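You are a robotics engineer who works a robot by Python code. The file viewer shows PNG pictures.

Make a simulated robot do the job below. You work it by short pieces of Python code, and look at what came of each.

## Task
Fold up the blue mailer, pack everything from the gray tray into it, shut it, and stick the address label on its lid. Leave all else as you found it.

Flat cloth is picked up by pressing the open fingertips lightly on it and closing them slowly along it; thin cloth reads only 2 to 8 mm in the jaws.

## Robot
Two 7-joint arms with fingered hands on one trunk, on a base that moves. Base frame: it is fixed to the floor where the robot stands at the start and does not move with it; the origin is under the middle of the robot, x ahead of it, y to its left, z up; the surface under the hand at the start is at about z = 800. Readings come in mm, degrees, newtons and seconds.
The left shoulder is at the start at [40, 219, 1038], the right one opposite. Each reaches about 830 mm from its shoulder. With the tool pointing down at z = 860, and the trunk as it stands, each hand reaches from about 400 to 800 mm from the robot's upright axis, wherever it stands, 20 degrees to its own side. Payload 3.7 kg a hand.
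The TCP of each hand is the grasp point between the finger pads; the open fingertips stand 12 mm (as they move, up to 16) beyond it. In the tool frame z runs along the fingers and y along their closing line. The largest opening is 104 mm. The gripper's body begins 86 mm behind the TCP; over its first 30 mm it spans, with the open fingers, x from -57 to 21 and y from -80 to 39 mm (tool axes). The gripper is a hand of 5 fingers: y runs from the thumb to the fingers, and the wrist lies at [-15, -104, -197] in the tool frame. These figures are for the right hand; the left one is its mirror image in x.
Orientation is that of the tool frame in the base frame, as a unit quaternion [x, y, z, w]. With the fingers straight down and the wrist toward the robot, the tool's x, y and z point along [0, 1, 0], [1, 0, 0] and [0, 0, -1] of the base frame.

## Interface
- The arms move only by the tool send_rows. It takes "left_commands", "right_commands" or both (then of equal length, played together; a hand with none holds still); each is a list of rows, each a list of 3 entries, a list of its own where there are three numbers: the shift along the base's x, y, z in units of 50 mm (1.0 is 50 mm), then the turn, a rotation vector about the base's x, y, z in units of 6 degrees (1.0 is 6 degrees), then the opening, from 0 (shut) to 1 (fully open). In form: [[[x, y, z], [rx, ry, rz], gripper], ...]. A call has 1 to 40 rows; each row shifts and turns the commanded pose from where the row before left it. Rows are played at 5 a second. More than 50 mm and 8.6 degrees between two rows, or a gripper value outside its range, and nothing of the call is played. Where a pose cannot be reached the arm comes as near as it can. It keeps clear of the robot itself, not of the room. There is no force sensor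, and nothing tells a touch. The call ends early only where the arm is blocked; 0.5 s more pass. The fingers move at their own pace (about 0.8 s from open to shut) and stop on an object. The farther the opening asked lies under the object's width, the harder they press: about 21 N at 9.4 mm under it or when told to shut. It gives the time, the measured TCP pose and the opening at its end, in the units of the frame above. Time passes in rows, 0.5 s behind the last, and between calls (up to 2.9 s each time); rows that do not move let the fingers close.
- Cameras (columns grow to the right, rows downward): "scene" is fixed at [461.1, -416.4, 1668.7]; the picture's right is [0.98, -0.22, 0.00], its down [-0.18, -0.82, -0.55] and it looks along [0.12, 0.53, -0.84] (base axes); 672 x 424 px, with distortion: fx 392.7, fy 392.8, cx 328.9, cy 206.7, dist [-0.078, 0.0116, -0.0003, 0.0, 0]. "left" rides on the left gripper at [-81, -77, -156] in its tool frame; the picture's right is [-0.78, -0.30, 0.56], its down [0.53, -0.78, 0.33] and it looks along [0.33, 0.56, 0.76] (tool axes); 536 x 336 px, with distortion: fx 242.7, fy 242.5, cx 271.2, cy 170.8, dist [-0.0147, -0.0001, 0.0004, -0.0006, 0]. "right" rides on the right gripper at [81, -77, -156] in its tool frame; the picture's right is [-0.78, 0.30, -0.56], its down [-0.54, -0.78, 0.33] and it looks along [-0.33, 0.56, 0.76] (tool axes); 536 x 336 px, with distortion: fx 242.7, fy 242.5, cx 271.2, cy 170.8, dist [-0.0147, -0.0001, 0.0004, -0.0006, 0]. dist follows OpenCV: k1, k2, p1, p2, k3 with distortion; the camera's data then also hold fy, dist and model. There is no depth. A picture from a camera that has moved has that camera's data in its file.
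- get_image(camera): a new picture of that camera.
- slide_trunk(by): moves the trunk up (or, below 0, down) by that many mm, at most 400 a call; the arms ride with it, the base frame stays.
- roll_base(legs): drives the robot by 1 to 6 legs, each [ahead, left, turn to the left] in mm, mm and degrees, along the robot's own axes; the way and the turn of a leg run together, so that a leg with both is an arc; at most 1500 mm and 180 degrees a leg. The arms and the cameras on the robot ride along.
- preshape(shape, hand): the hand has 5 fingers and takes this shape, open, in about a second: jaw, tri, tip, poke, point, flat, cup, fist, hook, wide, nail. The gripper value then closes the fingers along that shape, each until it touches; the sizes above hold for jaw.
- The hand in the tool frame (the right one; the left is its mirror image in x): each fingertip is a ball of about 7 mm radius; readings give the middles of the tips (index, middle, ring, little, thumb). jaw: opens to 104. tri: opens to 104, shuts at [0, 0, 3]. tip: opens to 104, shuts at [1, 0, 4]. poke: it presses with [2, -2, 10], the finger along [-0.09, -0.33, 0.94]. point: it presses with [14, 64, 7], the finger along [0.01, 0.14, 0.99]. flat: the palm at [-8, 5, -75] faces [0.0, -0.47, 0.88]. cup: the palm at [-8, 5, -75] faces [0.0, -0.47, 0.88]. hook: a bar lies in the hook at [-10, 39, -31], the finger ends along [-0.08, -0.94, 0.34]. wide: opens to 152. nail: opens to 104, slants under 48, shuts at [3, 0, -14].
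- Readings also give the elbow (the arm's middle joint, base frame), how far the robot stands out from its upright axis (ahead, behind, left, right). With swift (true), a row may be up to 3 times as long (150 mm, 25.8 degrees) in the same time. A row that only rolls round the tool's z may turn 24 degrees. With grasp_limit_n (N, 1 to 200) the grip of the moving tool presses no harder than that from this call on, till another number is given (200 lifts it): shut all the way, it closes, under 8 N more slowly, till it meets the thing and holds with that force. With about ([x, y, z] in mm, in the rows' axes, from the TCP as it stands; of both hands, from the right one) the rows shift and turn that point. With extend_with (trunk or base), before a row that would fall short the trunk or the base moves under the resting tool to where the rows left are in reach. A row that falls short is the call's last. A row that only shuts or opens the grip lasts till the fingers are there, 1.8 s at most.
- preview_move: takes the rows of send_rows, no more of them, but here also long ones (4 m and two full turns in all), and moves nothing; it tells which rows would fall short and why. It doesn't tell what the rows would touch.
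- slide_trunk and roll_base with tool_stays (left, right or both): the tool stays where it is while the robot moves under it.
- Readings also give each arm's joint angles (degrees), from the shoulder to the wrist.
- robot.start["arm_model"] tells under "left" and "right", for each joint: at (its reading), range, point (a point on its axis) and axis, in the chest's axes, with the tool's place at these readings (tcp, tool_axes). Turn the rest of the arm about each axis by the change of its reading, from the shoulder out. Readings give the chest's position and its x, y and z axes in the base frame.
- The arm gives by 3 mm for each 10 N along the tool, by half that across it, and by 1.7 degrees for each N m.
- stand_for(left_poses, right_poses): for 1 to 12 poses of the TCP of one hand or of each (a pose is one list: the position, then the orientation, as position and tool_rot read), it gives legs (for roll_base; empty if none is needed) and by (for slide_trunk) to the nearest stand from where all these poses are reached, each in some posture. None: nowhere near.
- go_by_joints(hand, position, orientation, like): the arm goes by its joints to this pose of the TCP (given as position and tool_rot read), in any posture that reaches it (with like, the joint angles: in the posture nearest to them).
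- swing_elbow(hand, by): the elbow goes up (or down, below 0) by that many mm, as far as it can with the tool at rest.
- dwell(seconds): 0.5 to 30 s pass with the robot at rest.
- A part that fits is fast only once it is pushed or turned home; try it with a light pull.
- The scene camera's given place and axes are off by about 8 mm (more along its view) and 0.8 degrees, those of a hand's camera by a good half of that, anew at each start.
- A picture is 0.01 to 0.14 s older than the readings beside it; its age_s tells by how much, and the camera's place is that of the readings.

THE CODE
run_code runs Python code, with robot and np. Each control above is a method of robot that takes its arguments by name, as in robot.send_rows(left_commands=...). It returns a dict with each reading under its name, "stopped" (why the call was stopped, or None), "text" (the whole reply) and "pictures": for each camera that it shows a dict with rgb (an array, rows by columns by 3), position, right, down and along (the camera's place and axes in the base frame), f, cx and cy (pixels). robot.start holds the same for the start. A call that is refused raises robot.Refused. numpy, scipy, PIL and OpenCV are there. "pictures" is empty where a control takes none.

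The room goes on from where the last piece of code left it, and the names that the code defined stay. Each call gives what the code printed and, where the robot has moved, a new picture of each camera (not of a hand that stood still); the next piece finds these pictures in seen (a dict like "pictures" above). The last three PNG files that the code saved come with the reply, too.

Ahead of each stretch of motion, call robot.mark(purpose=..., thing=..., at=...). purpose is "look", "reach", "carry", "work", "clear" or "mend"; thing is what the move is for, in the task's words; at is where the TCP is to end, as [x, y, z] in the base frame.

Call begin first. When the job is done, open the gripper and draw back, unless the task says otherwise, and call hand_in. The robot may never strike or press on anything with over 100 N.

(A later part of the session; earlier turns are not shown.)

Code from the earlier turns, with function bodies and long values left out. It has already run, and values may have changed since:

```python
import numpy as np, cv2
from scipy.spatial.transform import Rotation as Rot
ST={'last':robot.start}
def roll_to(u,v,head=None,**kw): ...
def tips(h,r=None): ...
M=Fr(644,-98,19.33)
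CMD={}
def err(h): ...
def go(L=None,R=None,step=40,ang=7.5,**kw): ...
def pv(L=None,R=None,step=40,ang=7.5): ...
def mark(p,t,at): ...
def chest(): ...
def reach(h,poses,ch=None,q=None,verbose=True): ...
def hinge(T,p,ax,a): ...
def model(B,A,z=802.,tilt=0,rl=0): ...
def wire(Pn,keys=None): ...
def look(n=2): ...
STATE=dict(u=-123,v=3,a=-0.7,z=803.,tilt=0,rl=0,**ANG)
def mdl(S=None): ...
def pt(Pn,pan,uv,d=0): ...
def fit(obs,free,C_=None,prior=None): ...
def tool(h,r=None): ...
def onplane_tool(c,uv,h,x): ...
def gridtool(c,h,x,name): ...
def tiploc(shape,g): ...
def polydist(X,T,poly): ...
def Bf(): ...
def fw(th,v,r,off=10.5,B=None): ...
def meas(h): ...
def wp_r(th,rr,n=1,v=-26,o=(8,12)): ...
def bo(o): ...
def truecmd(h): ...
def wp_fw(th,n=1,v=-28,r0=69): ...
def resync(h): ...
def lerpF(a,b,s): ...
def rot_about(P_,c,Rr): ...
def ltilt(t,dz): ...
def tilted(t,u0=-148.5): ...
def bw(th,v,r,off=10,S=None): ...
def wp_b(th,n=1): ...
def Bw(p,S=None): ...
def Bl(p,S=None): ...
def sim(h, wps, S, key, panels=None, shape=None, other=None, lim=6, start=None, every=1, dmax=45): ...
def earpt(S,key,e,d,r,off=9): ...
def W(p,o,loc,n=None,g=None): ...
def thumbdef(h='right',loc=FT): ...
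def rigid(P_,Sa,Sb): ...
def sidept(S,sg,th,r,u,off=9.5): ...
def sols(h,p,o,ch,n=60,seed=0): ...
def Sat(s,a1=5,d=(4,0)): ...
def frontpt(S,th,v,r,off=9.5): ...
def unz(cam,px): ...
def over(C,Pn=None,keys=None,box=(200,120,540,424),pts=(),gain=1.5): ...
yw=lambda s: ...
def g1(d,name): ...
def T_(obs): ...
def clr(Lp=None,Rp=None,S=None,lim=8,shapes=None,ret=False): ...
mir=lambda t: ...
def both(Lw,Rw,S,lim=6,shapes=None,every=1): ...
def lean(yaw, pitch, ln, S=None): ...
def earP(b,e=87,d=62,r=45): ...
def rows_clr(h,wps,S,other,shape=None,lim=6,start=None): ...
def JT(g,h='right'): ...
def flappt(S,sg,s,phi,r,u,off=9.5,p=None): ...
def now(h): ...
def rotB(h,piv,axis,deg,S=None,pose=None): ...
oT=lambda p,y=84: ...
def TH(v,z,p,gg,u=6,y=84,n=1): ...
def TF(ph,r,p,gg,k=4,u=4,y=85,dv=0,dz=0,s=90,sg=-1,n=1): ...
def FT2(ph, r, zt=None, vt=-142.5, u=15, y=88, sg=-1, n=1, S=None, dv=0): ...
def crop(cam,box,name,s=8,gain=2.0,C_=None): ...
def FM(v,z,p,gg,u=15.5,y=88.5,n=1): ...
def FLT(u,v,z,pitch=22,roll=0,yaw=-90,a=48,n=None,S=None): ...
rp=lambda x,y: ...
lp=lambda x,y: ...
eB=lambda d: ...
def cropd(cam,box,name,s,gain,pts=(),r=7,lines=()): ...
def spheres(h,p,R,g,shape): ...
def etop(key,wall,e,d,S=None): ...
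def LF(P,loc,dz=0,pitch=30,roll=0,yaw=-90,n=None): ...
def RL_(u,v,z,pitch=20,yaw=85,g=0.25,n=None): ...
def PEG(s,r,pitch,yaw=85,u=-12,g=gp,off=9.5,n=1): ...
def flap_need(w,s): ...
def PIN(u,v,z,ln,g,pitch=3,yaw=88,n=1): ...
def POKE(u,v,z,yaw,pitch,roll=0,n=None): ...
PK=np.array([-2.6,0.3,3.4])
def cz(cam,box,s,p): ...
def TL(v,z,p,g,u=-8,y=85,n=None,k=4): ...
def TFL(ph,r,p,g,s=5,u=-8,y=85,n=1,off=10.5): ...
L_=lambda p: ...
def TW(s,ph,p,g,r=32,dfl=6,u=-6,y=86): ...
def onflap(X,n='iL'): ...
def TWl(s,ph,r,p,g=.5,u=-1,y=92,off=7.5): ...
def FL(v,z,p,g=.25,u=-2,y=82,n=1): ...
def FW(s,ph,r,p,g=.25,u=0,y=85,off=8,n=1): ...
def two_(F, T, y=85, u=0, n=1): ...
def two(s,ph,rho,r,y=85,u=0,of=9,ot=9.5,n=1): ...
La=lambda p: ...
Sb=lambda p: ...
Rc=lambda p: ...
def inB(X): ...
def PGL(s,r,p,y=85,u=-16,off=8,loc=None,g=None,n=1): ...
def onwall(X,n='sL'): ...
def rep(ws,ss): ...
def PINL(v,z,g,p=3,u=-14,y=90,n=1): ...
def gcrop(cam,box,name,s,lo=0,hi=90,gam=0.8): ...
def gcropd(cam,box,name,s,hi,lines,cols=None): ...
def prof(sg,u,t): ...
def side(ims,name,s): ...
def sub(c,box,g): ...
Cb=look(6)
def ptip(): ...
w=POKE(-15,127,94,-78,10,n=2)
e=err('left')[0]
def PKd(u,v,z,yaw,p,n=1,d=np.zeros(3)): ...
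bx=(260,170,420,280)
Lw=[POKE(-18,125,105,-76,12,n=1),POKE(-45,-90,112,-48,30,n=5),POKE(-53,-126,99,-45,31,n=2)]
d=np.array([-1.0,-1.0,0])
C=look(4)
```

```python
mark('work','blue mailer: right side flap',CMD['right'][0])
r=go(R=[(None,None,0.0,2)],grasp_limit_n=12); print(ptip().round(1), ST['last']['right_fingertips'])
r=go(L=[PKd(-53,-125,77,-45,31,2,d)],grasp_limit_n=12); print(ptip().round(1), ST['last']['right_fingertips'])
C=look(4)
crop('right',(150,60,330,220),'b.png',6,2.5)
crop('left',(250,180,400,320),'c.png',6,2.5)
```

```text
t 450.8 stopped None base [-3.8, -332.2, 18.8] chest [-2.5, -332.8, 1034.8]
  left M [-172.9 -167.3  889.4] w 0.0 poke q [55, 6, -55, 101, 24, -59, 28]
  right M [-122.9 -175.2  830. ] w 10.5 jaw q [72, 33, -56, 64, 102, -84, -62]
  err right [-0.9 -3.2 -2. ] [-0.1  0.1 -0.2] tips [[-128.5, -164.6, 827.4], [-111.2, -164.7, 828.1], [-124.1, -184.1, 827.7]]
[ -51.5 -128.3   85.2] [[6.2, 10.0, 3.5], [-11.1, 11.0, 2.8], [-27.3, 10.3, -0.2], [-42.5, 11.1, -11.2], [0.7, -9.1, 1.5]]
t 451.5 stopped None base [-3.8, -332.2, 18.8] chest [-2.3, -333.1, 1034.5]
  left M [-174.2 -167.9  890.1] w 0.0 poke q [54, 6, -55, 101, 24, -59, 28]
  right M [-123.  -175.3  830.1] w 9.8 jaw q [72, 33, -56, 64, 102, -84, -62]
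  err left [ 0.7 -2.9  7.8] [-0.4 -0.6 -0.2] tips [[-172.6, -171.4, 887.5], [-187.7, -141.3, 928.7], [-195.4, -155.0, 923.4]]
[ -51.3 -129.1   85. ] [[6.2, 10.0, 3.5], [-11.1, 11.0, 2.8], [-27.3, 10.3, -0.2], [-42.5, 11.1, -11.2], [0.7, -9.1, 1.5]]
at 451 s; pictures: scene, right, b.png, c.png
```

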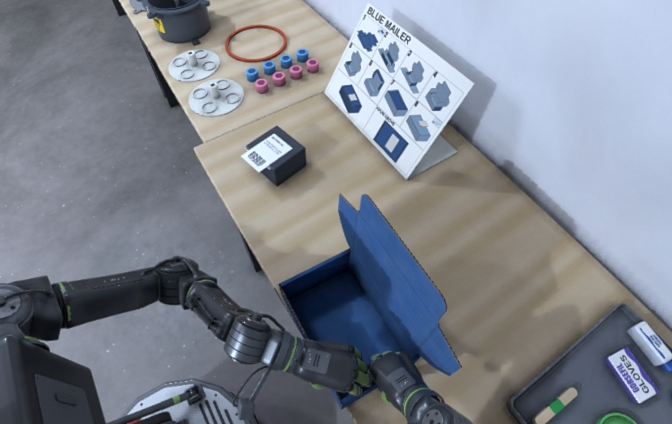

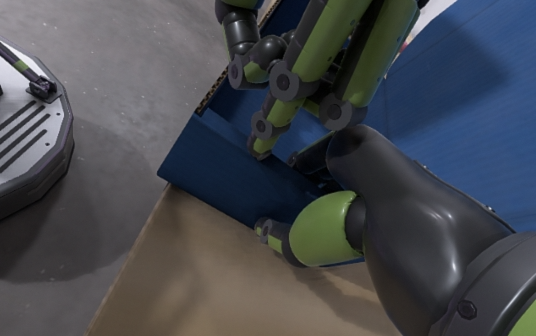

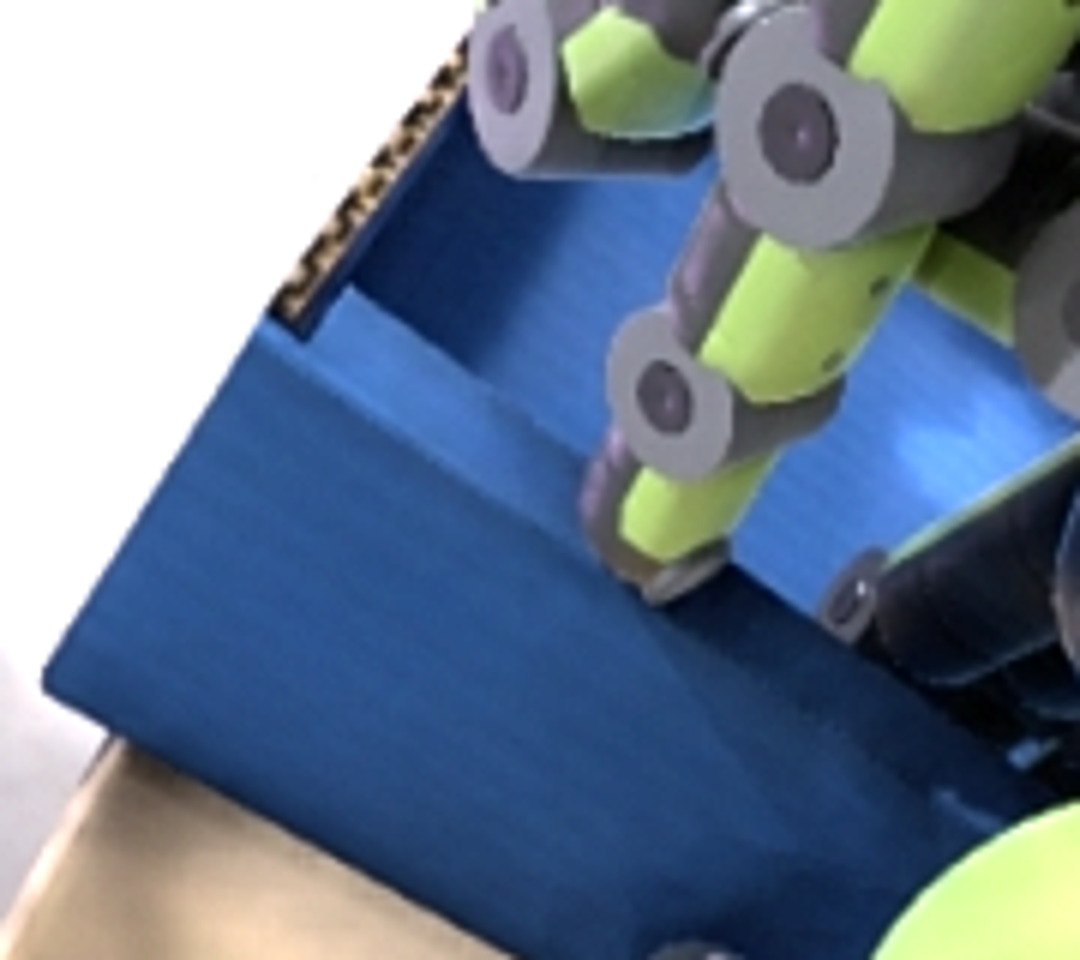

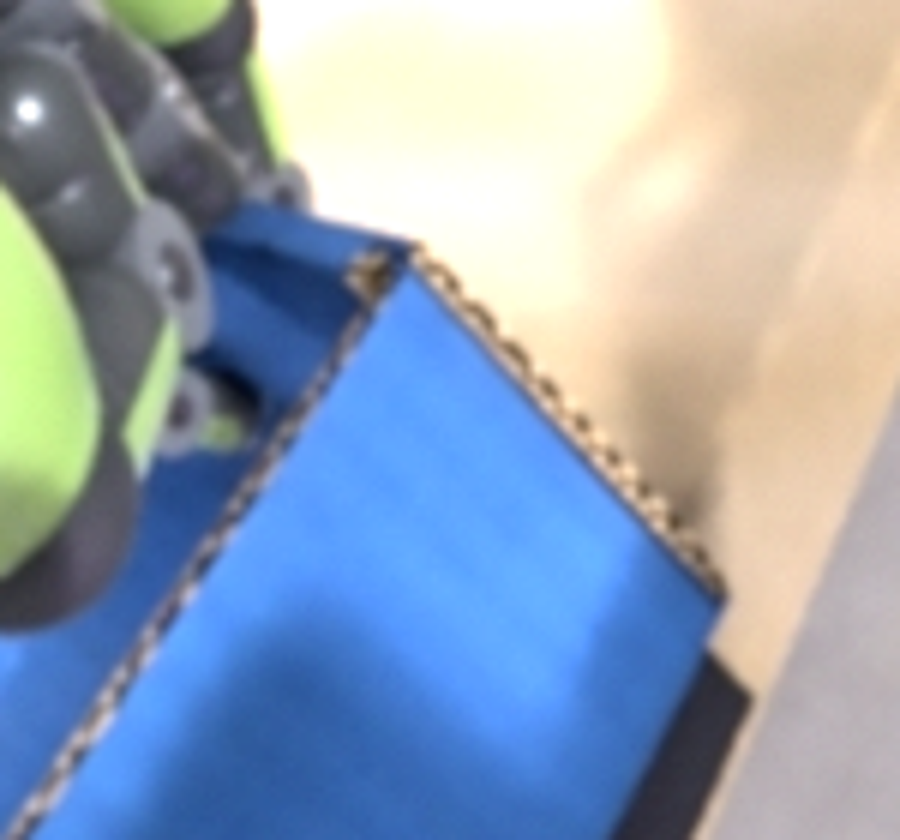

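```python
STATE.update(v=-45.5)
Lw=[POKE(-56,-118,104,-45,31,n=1),POKE(-70,60,135,-70,14,n=4)]
rows_clr('left',Lw,STATE,None,'poke')
mark('clear','blue mailer: right spine',Lw[-1][0])
r=go(L=Lw,step=48); print(ptip().round(1), ST['last']['right_fingertips'])
C=look(6); over(C)
crop('left',(200,20,400,180),'a.png',6,2.5)
```

```text
0 LR 20 middleP/palm
1 LR 36 index/palm
2 
3 
4 
t 452.9 stopped None base [-3.9, -332.2, 18.8] chest [-1.3, -331.3, 1034.1]
  left M [-186.    17.   941.1] w 0.0 poke q [68, 28, -43, 98, 84, -76, -13]
  right M [-123.2 -172.1  831.2] w 8.4 jaw q [72, 33, -56, 64, 102, -84, -62]
  err left [ 1.3 -0.1  0.4] [-0.  -0.1  0. ] tips [[-189.3, 17.7, 938.6], [-182.6, 34.5, 986.5], [-196.0, 27.0, 980.2]]
[-69.9  62.5 136.1] [[6.0, 10.7, 4.2], [-9.7, 12.0, 3.4], [-27.3, 10.3, -0.2], [-42.7, 11.1, -11.7], [-0.6, -7.3, 1.8]]
at 453 s; pictures: scene, left, b.png, c.png, a.png
```

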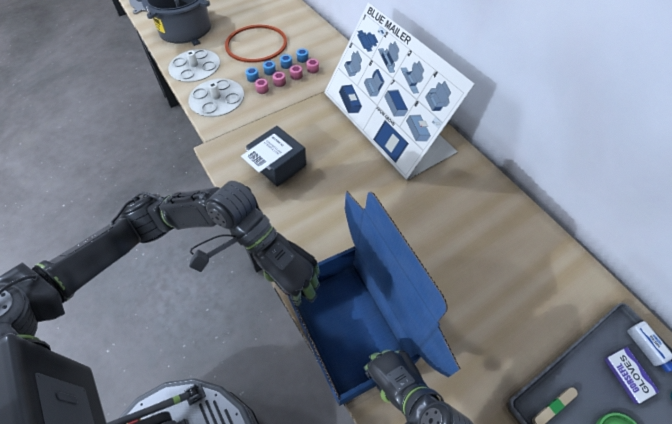

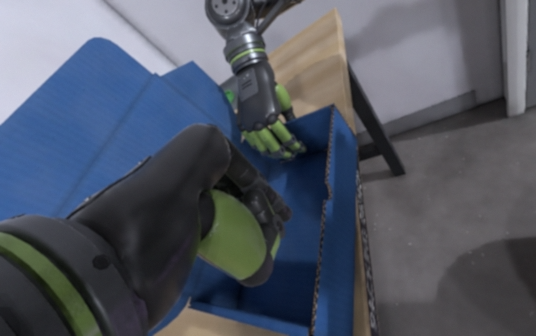

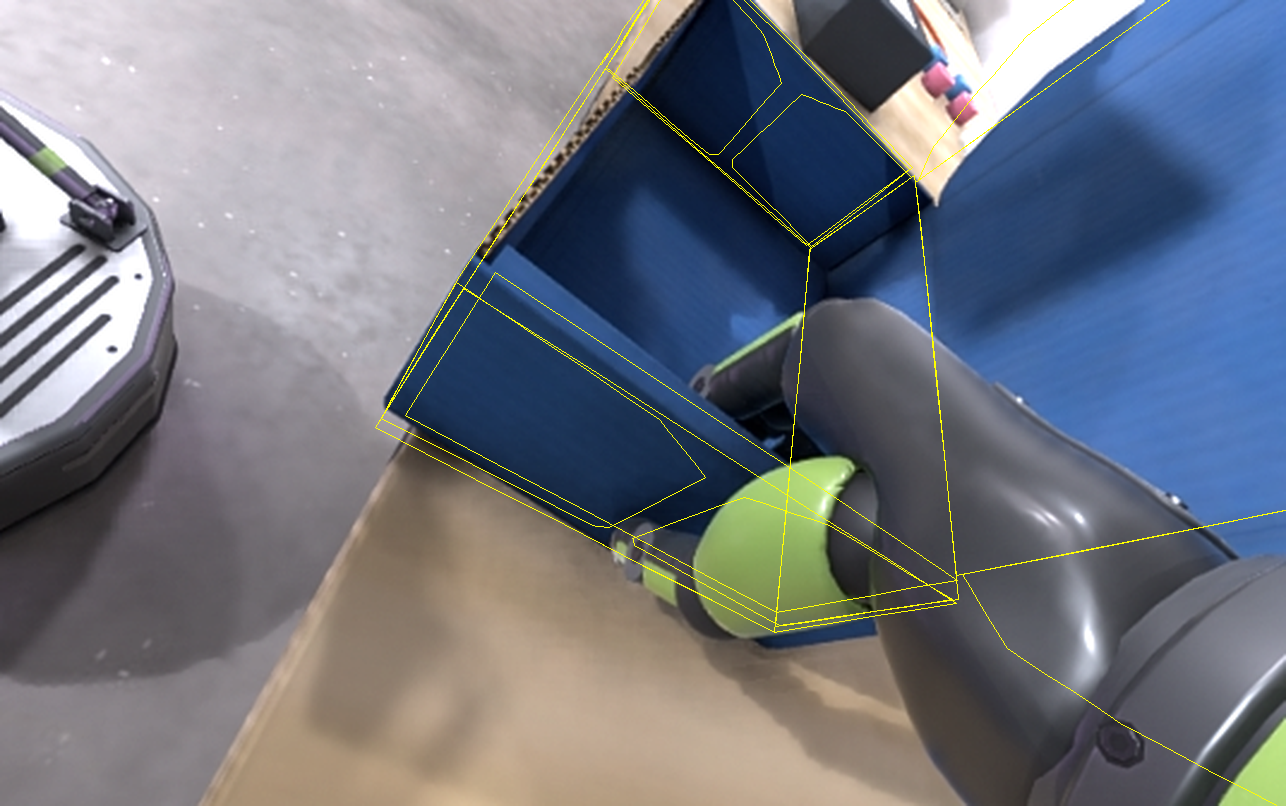

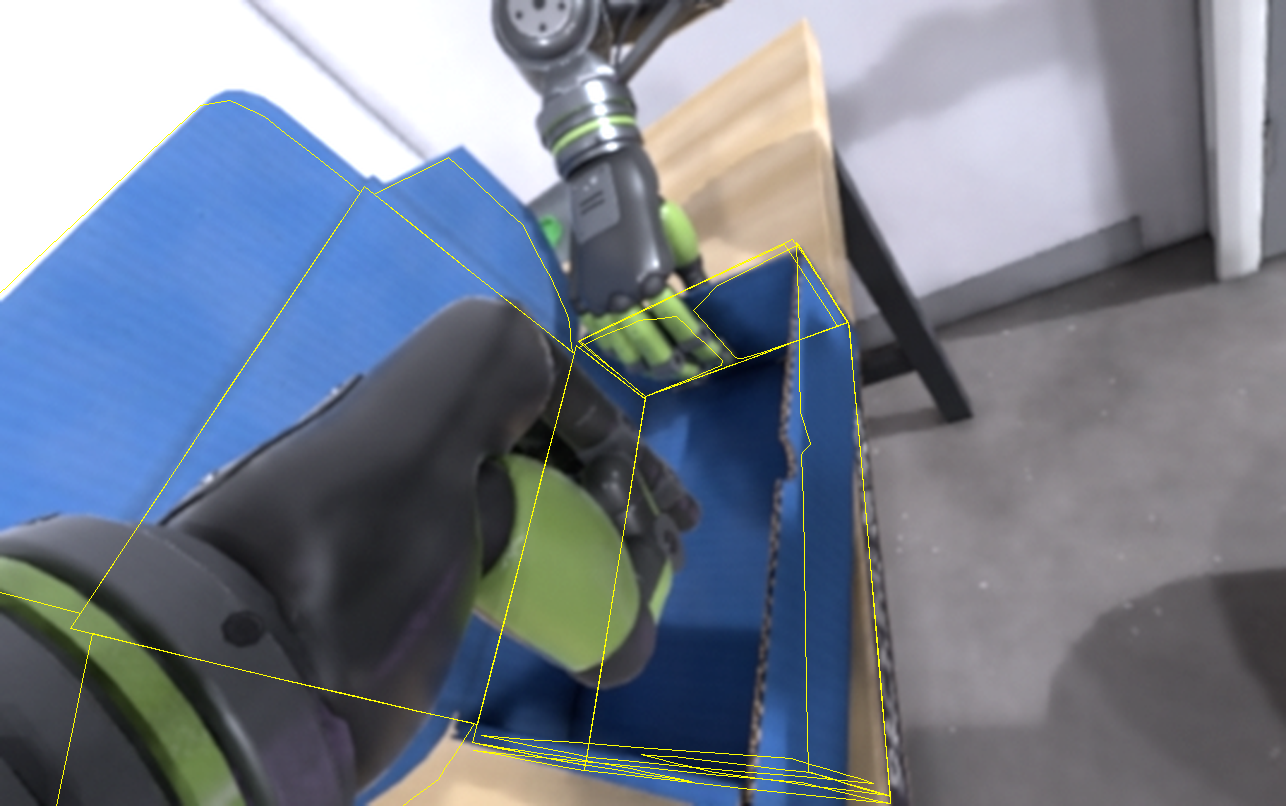

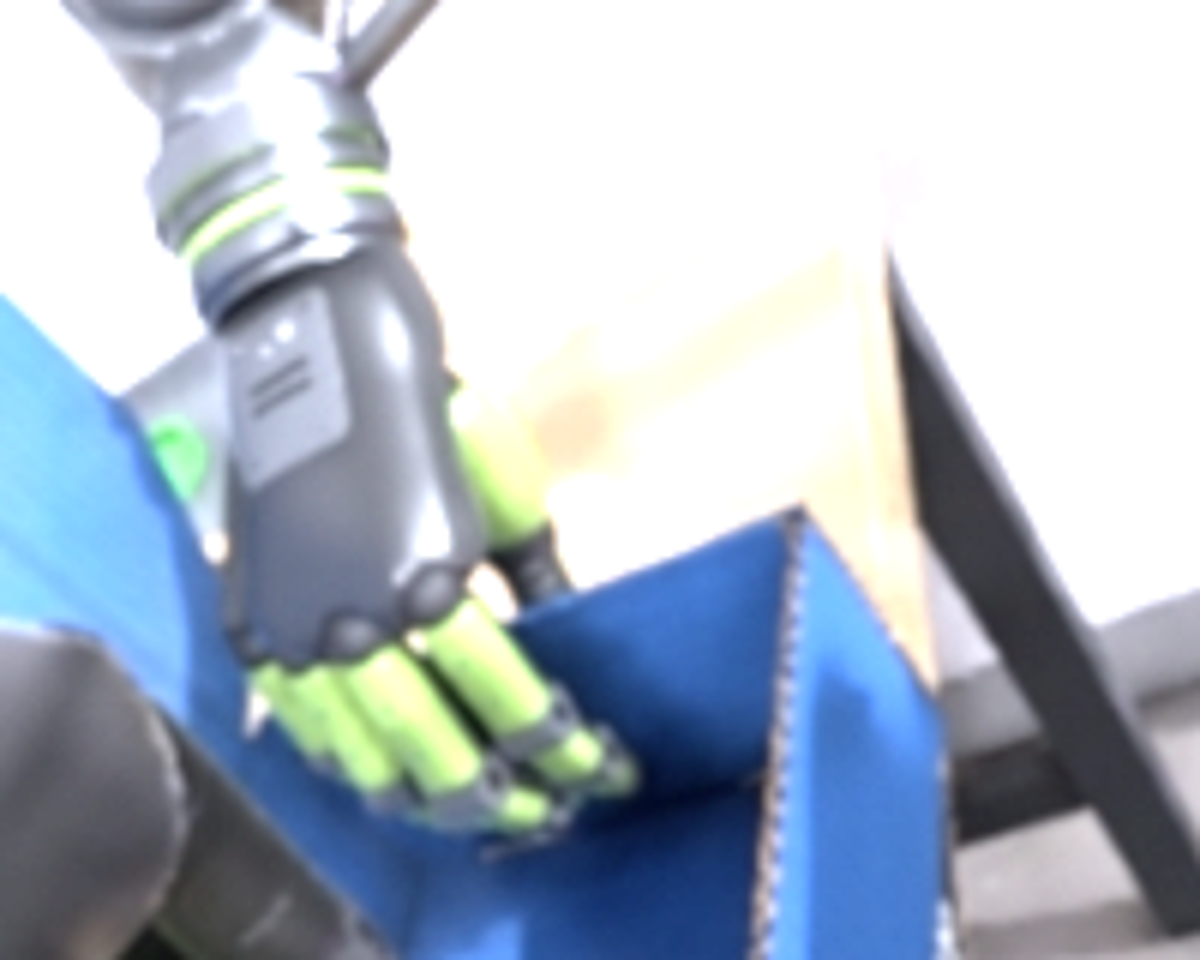

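```python
fit([('right','f',(-163,-129),(482,252)),('right','base',(-85.5,-131.5),(386,403)),('left','f',(-163,129),(750,790)),('left','f',(-163,-129),(795,250)),('right','b',(163,125),(935,203)),('left','b',(163,125),(457,735))],['u','v','a'])
over(C)
```

```text
{'u': -110.0, 'v': -43.4, 'a': -4.8} res [1.4 2.2 2.8 1.1 0.3 5.8]
at 453 s; pictures: a.png, b.png, c.png
```

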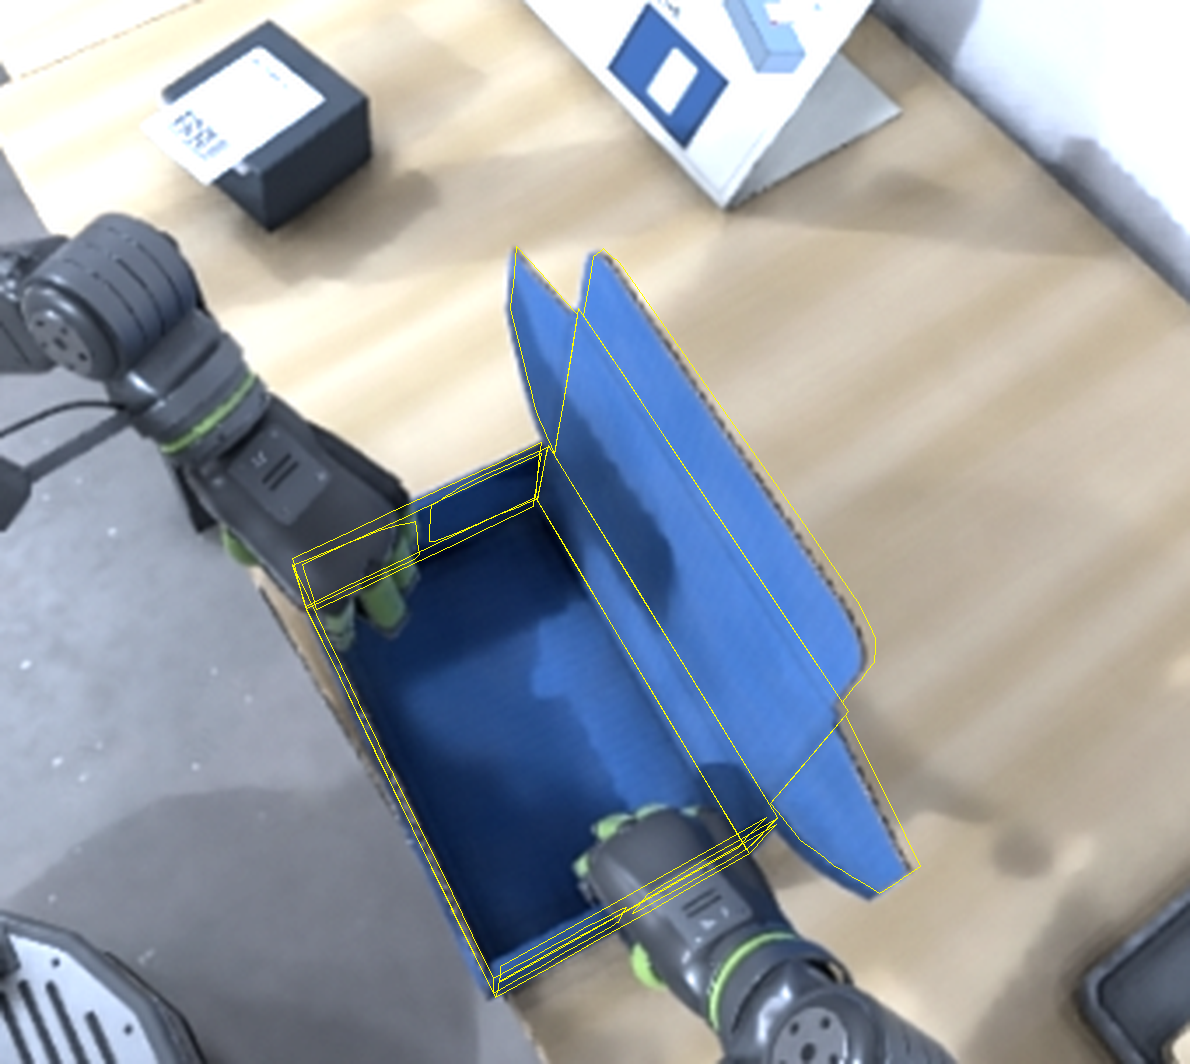

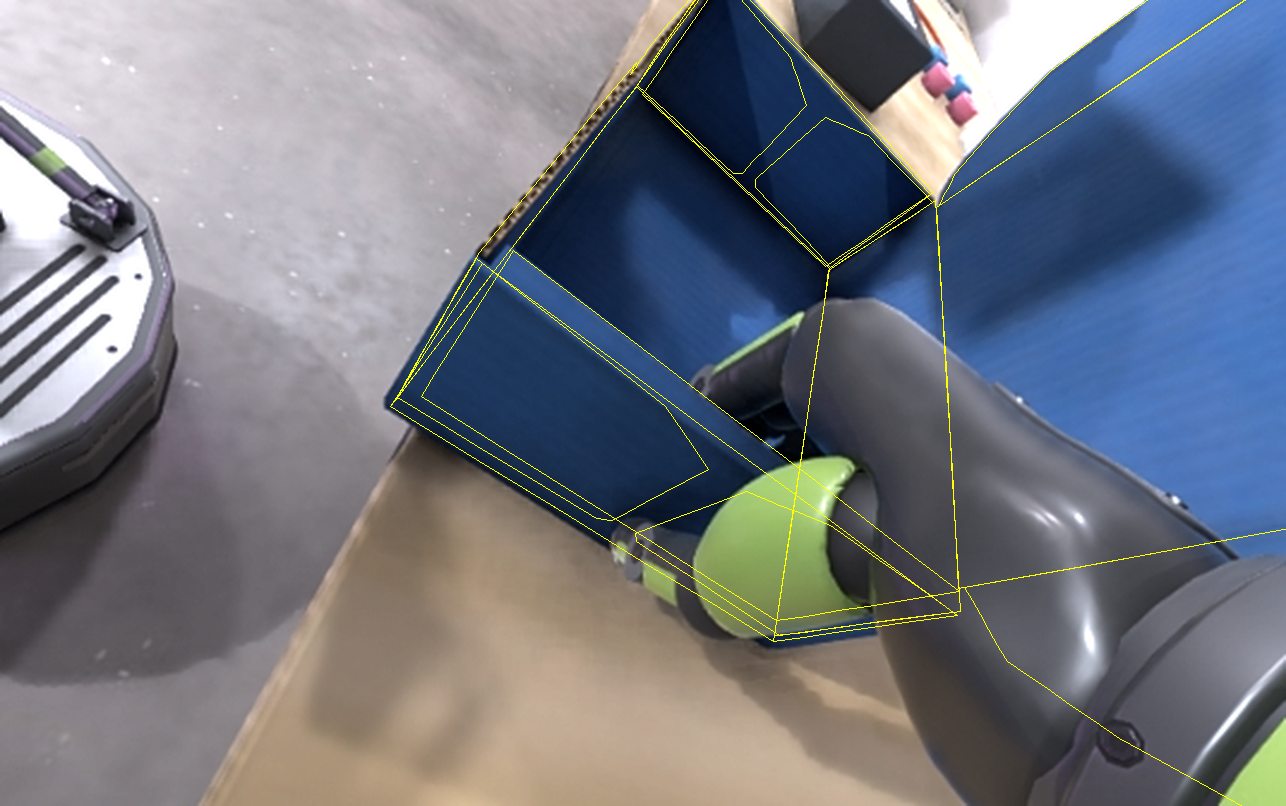

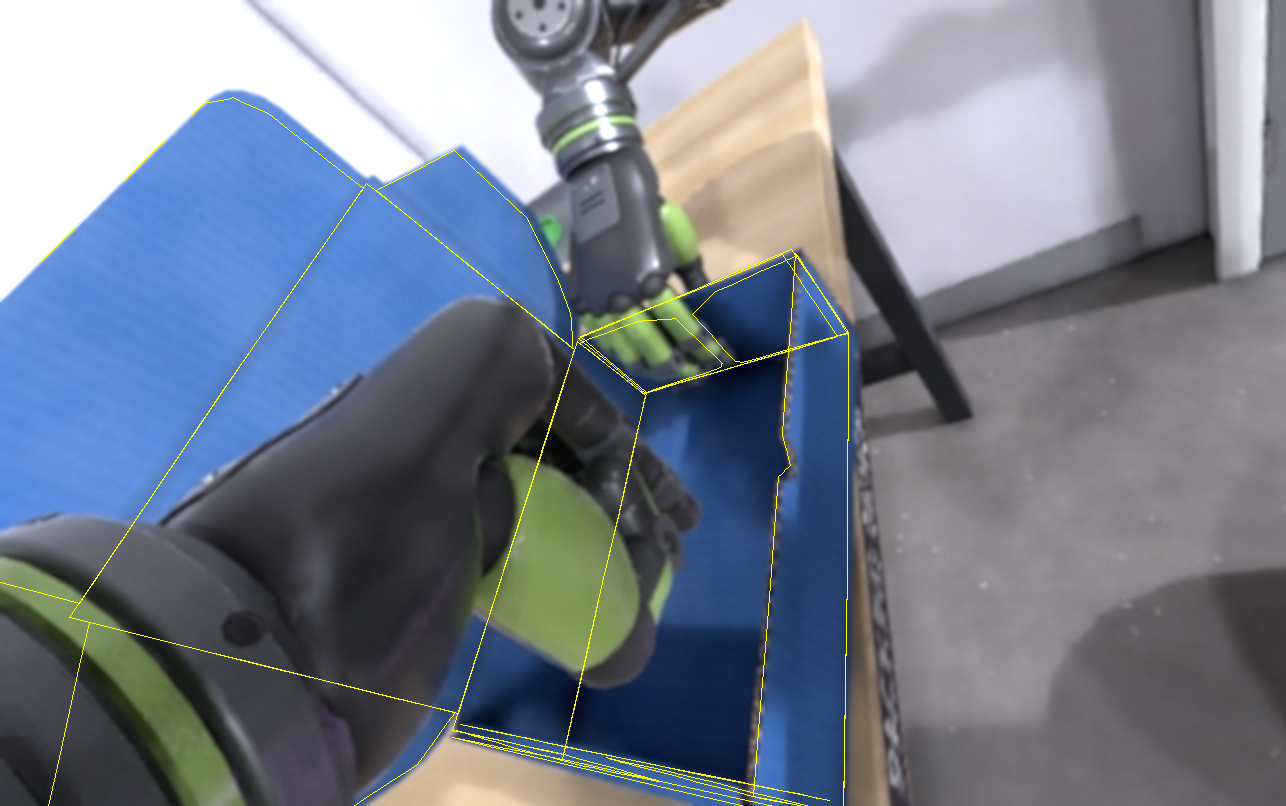

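```python
q0=[60,30,-40,80,60,-60,-10]
for ch in ([-400,-330,1080],[-400,-300,1150]):
    print(ch)
    P=[([140,-430,815],(0,0)),([318,-442,825],(0,15)),([419,-429,825],(0,30)),([388,-549,825],(0,25)),([372,-604,825],(0,25)),([200,-520,815],(0,0)),
       ([40,-170,830],(0,0)),([40,-170,830],(45,0)),([40,-50,830],(0,0)),([40,-50,830],(45,0)),([40,-50,830],(90,0)),([40,-50,930],(90,0))]
    x=reach('right',P,ch=ch,q=q0)
C_=C
crop('scene',(490,290,672,424),'a.png',6,1.3)
```

```text
[-400, -330, 1080]
right [140, -430, 815] (0, 0) [53, 26, -54, 102, 28, -90, 53] ok 0 0 elb [-120, -673, 914] wr [36, -445, 1012]
right [318, -442, 825] (0, 15) [64, 15, -56, 62, 22, -58, 44] ok 0 0 elb [-78, -617, 953] wr [166, -457, 989]
right [419, -429, 825] (0, 30) [74, -4, -65, 13, 13, -20, 53] ERR 5 0 elb [-56, -509, 1002] wr [224, -445, 943]
right [388, -549, 825] (0, 25) [68, 19, -61, 42, 29, -32, 36] ok 0 0 elb [-74, -638, 977] wr [210, -564, 960]
right [372, -604, 825] (0, 25) [65, 27, -57, 49, 34, -32, 30] ok 0 0 elb [-93, -679, 969] wr [194, -619, 960]
right [200, -520, 815] (0, 0) [61, 36, -58, 89, 40, -75, 45] ok 0 0 elb [-124, -723, 959] wr [96, -535, 1012]
right [40, -170, 830] (0, 0) [67, -11, -77, 86, 27, -102, 82] ok 0 0 elb [-77, -471, 962] wr [-64, -185, 1027]
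right [40, -170, 830] (45, 0) [72, 2, -80, 92, 47, -72, 44] ok 0 0 elb [-58, -543, 984] wr [-23, -255, 1027]
right [40, -50, 830] (0, 0) [83, -21, -94, 64, 50, -90, 98] ERR 85 11 elb [-75, -418, 1044] wr [-32, -128, 1021]
right [40, -50, 830] (45, 0) [80, -20, -88, 64, 54, -62, 45] ok 0 0 elb [-74, -424, 1029] wr [-23, -135, 1027]
right [40, -50, 830] (90, 0) [82, -21, -88, 47, 98, -54, -28] ok 0 0 elb [-75, -418, 1040] wr [55, -155, 1027]
right [40, -50, 930] (90, 0) [95, -21, -87, 47, 107, -60, -26] ok 0 0 elb [-73, -418, 1105] wr [55, -155, 1127]
[-400, -300, 1150]
right [140, -430, 815] (0, 0) [43, 28, -51, 99, 23, -81, 50] ok 0 0 elb [-157, -658, 950] wr [36, -445, 1012]
right [318, -442, 825] (0, 15) [56, 15, -52, 57, 17, -49, 41] ok 0 0 elb [-96, -589, 989] wr [166, -457, 989]
right [419, -429, 825] (0, 30) [69, -6, -42, 4, -10, -9, 52] ERR 21 1 elb [-62, -476, 1053] wr [211, -447, 950]
right [388, -549, 825] (0, 25) [70, 5, -20, 4, 37, -12, -17] ERR 7 0 elb [-58, -540, 1059] wr [217, -565, 958]
right [372, -604, 825] (0, 25) [69, 10, -10, 4, 49, -15, -40] ERR 14 1 elb [-62, -572, 1058] wr [209, -623, 957]
right [200, -520, 815] (0, 0) [75, 3, -27, 4, 29, -53, -3] ERR 96 12 elb [-51, -528, 1084] wr [232, -544, 1007]
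right [40, -170, 830] (0, 0) [74, -21, -78, 4, 75, -58, 21] ERR 179 24 elb [-82, -388, 1075] wr [181, -282, 1001]
right [40, -170, 830] (45, 0) [73, -21, -78, 4, 100, -58, -34] ERR 136 19 elb [-84, -388, 1070] wr [179, -282, 991]
right [40, -50, 830] (0, 0) [72, -21, -89, 4, 99, -50, 13] ERR 214 30 elb [-86, -388, 1062] wr [175, -282, 978]
right [40, -50, 830] (45, 0) [70, -21, -77, 4, 112, -52, -44] ERR 164 23 elb [-88, -388, 1056] wr [169, -282, 962]
right [40, -50, 830] (90, 0) [71, -21, -77, 4, 121, -69, -83] ERR 124 16 elb [-87, -388, 1059] wr [172, -283, 969]
right [40, -50, 930] (90, 0) [83, -21, -82, 4, 129, -78, -74] ERR 139 16 elb [-74, -388, 1118] wr [198, -282, 1084]
at 453 s; pictures: a.png
```

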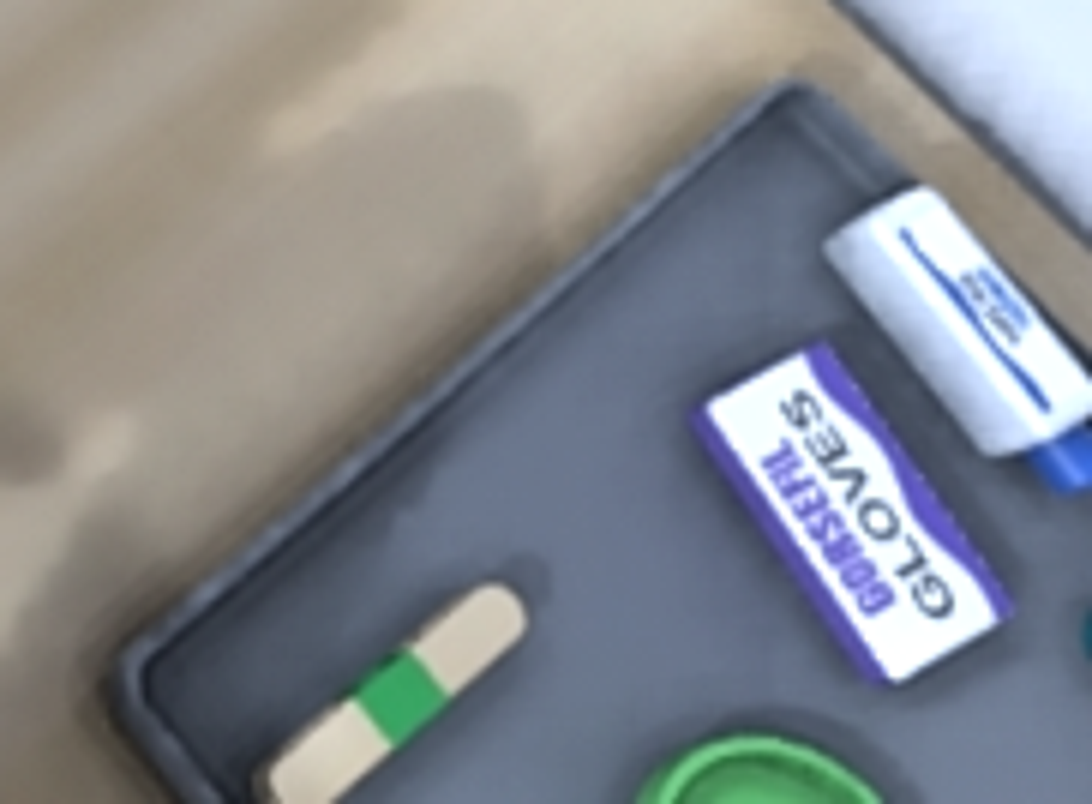

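```python
mark('carry','blue mailer',[10,-254,832])
r=roll_to(-689+133,-6.4-82)
resync('left'); resync('right')
print(CMD['right'][0], CMD['left'][0])
C=look(3)
STATE.update(u=STATE['u']+133,v=STATE['v']-82); over(C,box=(240,120,580,424))
```

```text
t 454.7 stopped None base [145.4, -363.7, 19.3] chest [149.0, -364.9, 1033.7]
  left M [-52.7 -59.1 941. ] w 0.0 poke q [68, 28, -43, 97, 84, -76, -13]
  right M [  10.9 -247.2  831. ] w 8.7 jaw q [72, 33, -56, 64, 102, -84, -62]
robot M [-558.4  -85.7    0. ] -0.029999999999997584
[  11.33171869 -247.23285438  831.86370162] [-54.01125704 -59.02215259 941.10384945]
at 455 s; pictures: scene, right, left, a.png, b.png, c.png
```

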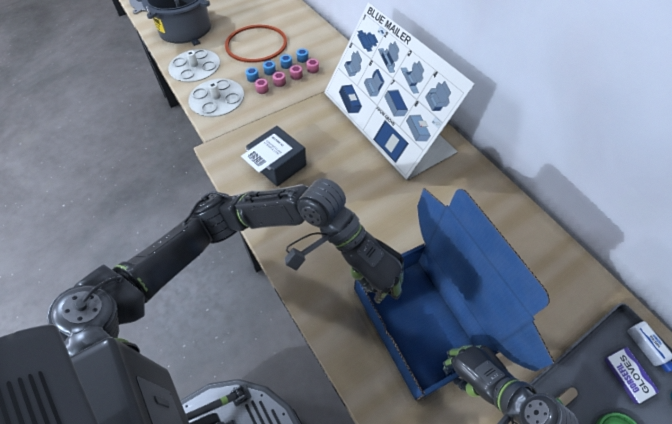

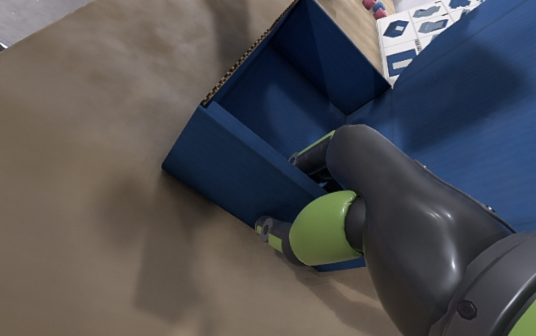

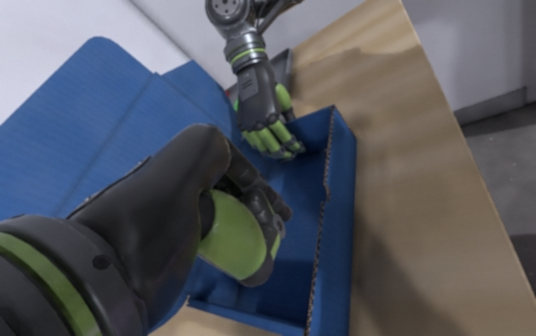

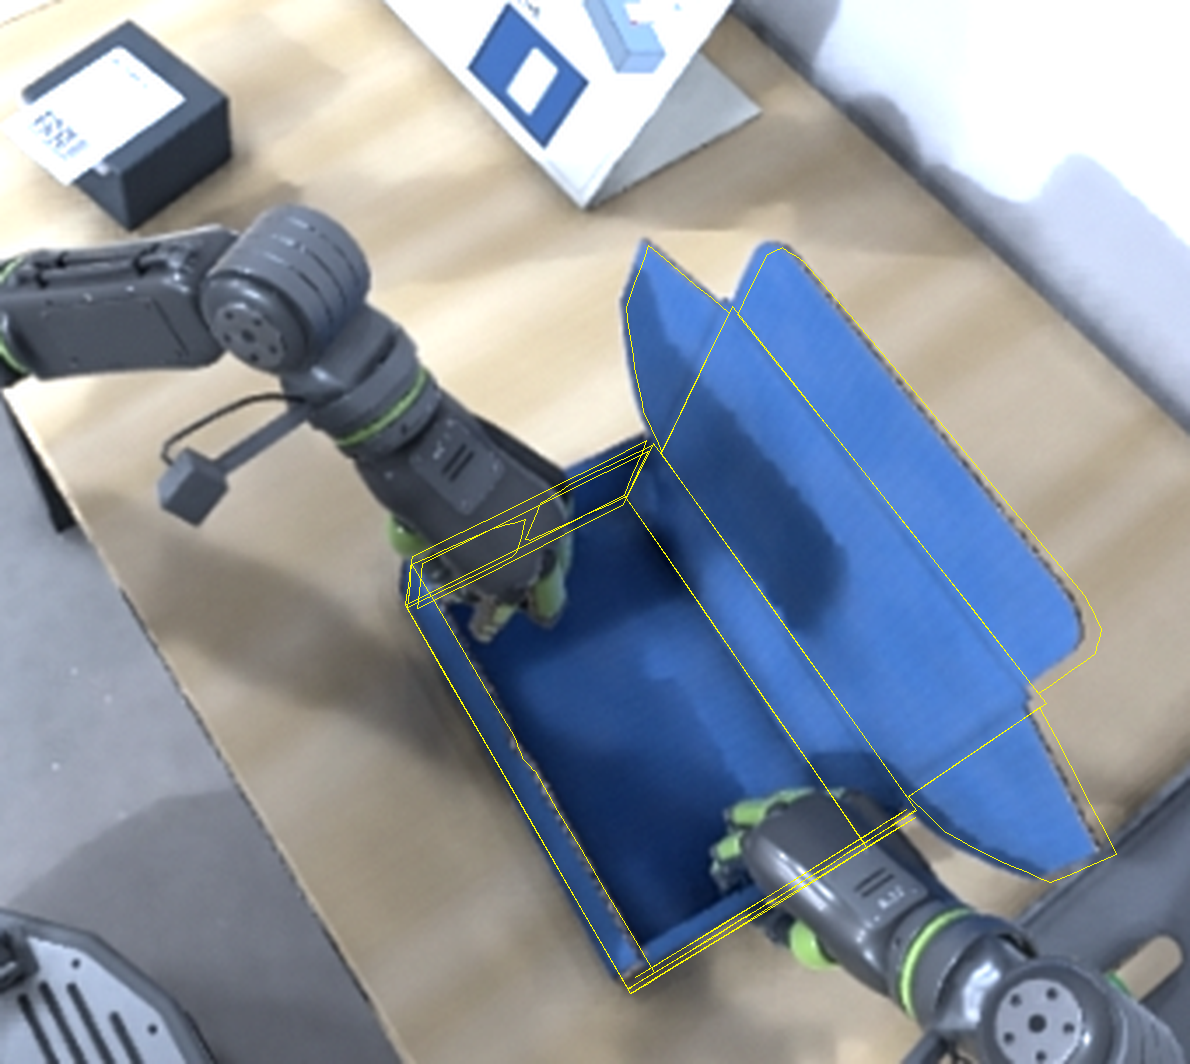

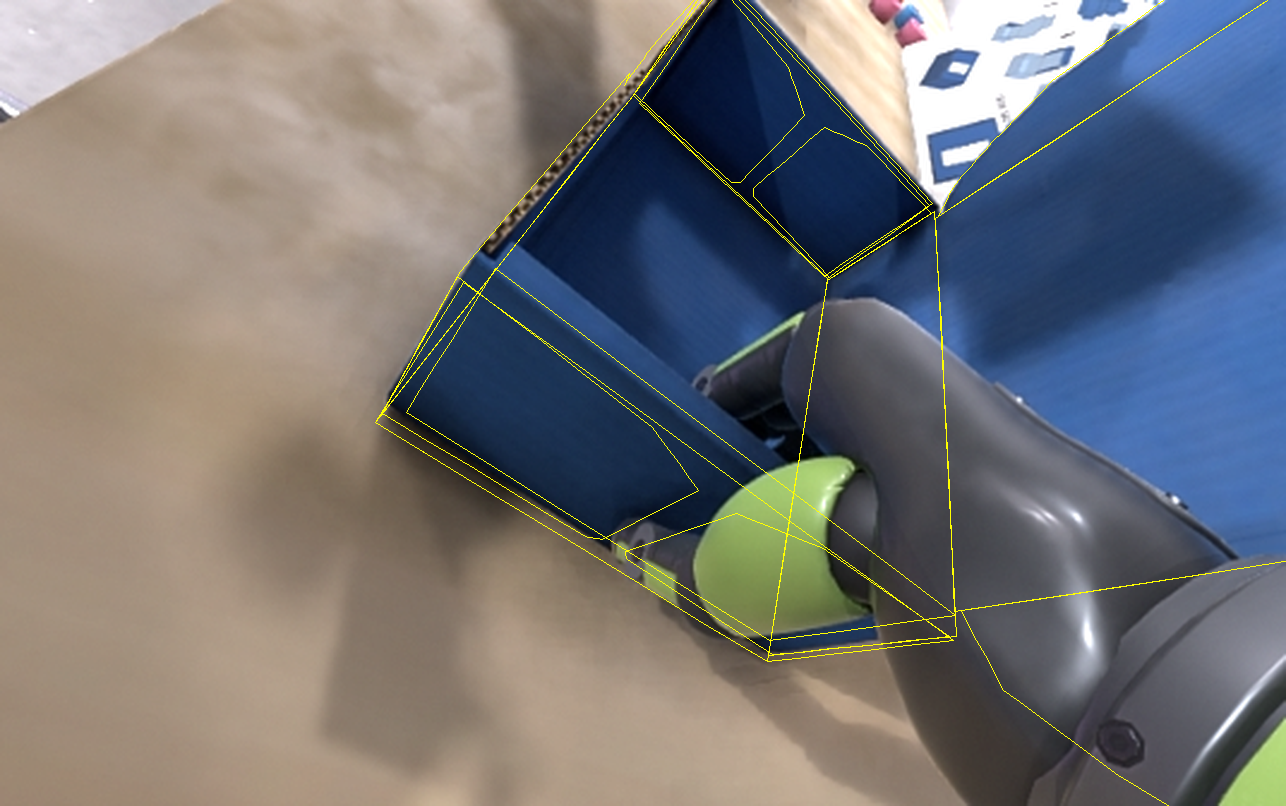

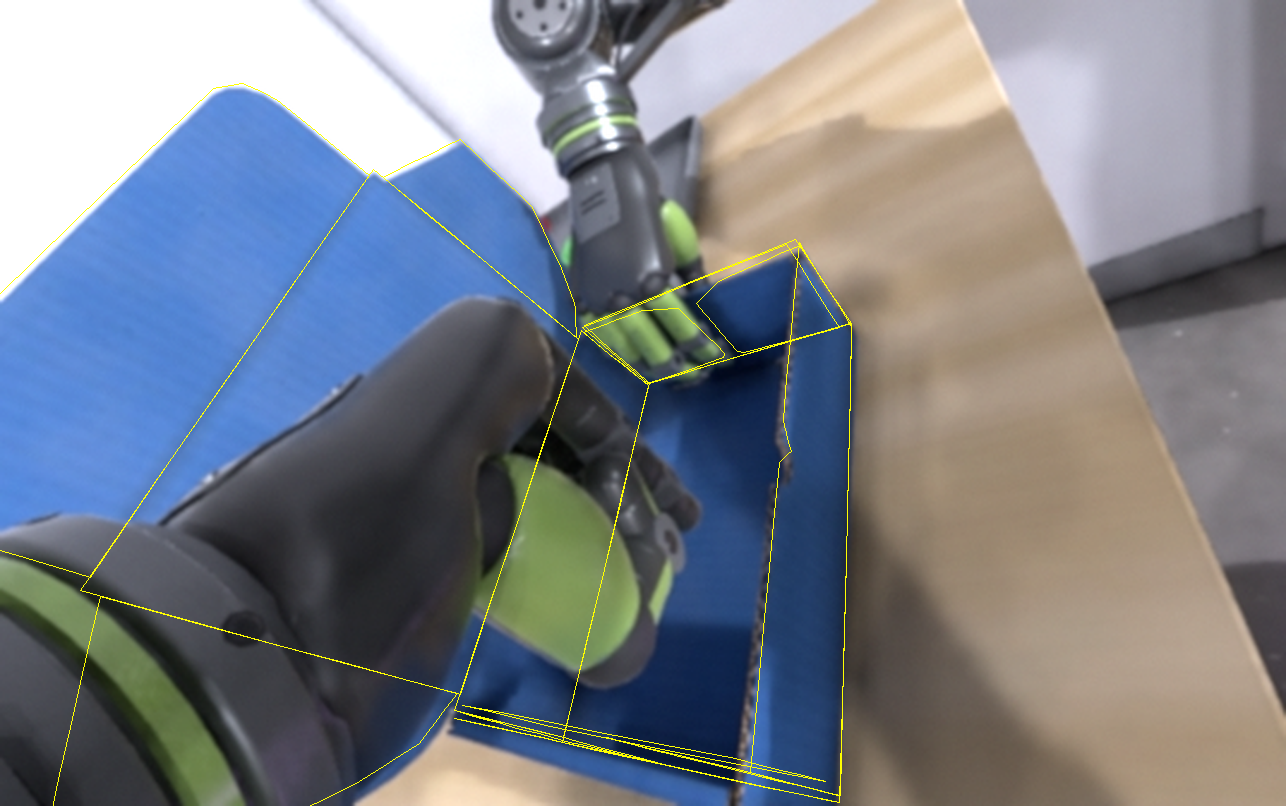

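```python
p,R_,g=CMD['right']
Rn=Rot.from_euler('z',4.5,degrees=True).as_matrix()@R_
pn=p+[0,-5,0]
pv(R=[(pn,Rn,0,2)])
mark('carry','blue mailer',pn)
r=go(R=[(pn,Rn,0,2)])
Cb=look(5)
mark('clear','blue mailer',pn)
r=go(R=[(None,None,0.36,1),(None,None,0.36,1)],grasp_limit_n=200)
C=look(5)
STATE.update(u=12,v=-123.5,a=0)
over(C,box=(240,120,580,424))
bx=(230,90,370,190)
side([sub(Cb['left'],bx,3),sub(C['left'],bx,3)],'a.png',6)
```

```text
2 every row is in reach
right fingertips at the last pose, as now bent (base frame): [[729.0, -324.0, 829.0], [744.0, -318.0, 831.0], [759.0, -312.0, 834.0], [774.0, -308.0, 844.0], [741.0, -340.0, 829.0]]
t 455.3 stopped None base [145.5, -363.8, 19.3] chest [148.8, -364.8, 1033.7]
  left M [-53.2 -58.8 941.4] w 0.0 poke q [68, 28, -43, 97, 84, -76, -13]
  right M [  10.8 -252.1  831.7] w 8.7 jaw q [72, 32, -56, 60, 104, -87, -67]
  err right [-0.6  0.2 -0.2] [-0.   0.5  0.1] tips [[5.5, -240.1, 828.9], [21.5, -240.4, 829.8], [11.5, -259.2, 829.3]]
t 457.6 stopped None base [145.5, -363.8, 19.3] chest [148.5, -364.8, 1033.7]
  left M [-54.  -58.6 941.3] w 0.0 poke q [68, 28, -43, 97, 84, -76, -13]
  right M [  10.5 -252.1  831.8] w 36.0 jaw q [72, 32, -56, 60, 104, -87, -67]
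  err right [-0.9  0.2 -0.1] [-0.   0.5  0.1] tips [[3.6, -227.1, 829.5], [21.1, -226.4, 830.2], [11.0, -275.4, 827.9]]
at 458 s; pictures: scene, right, b.png, c.png, a.png
```

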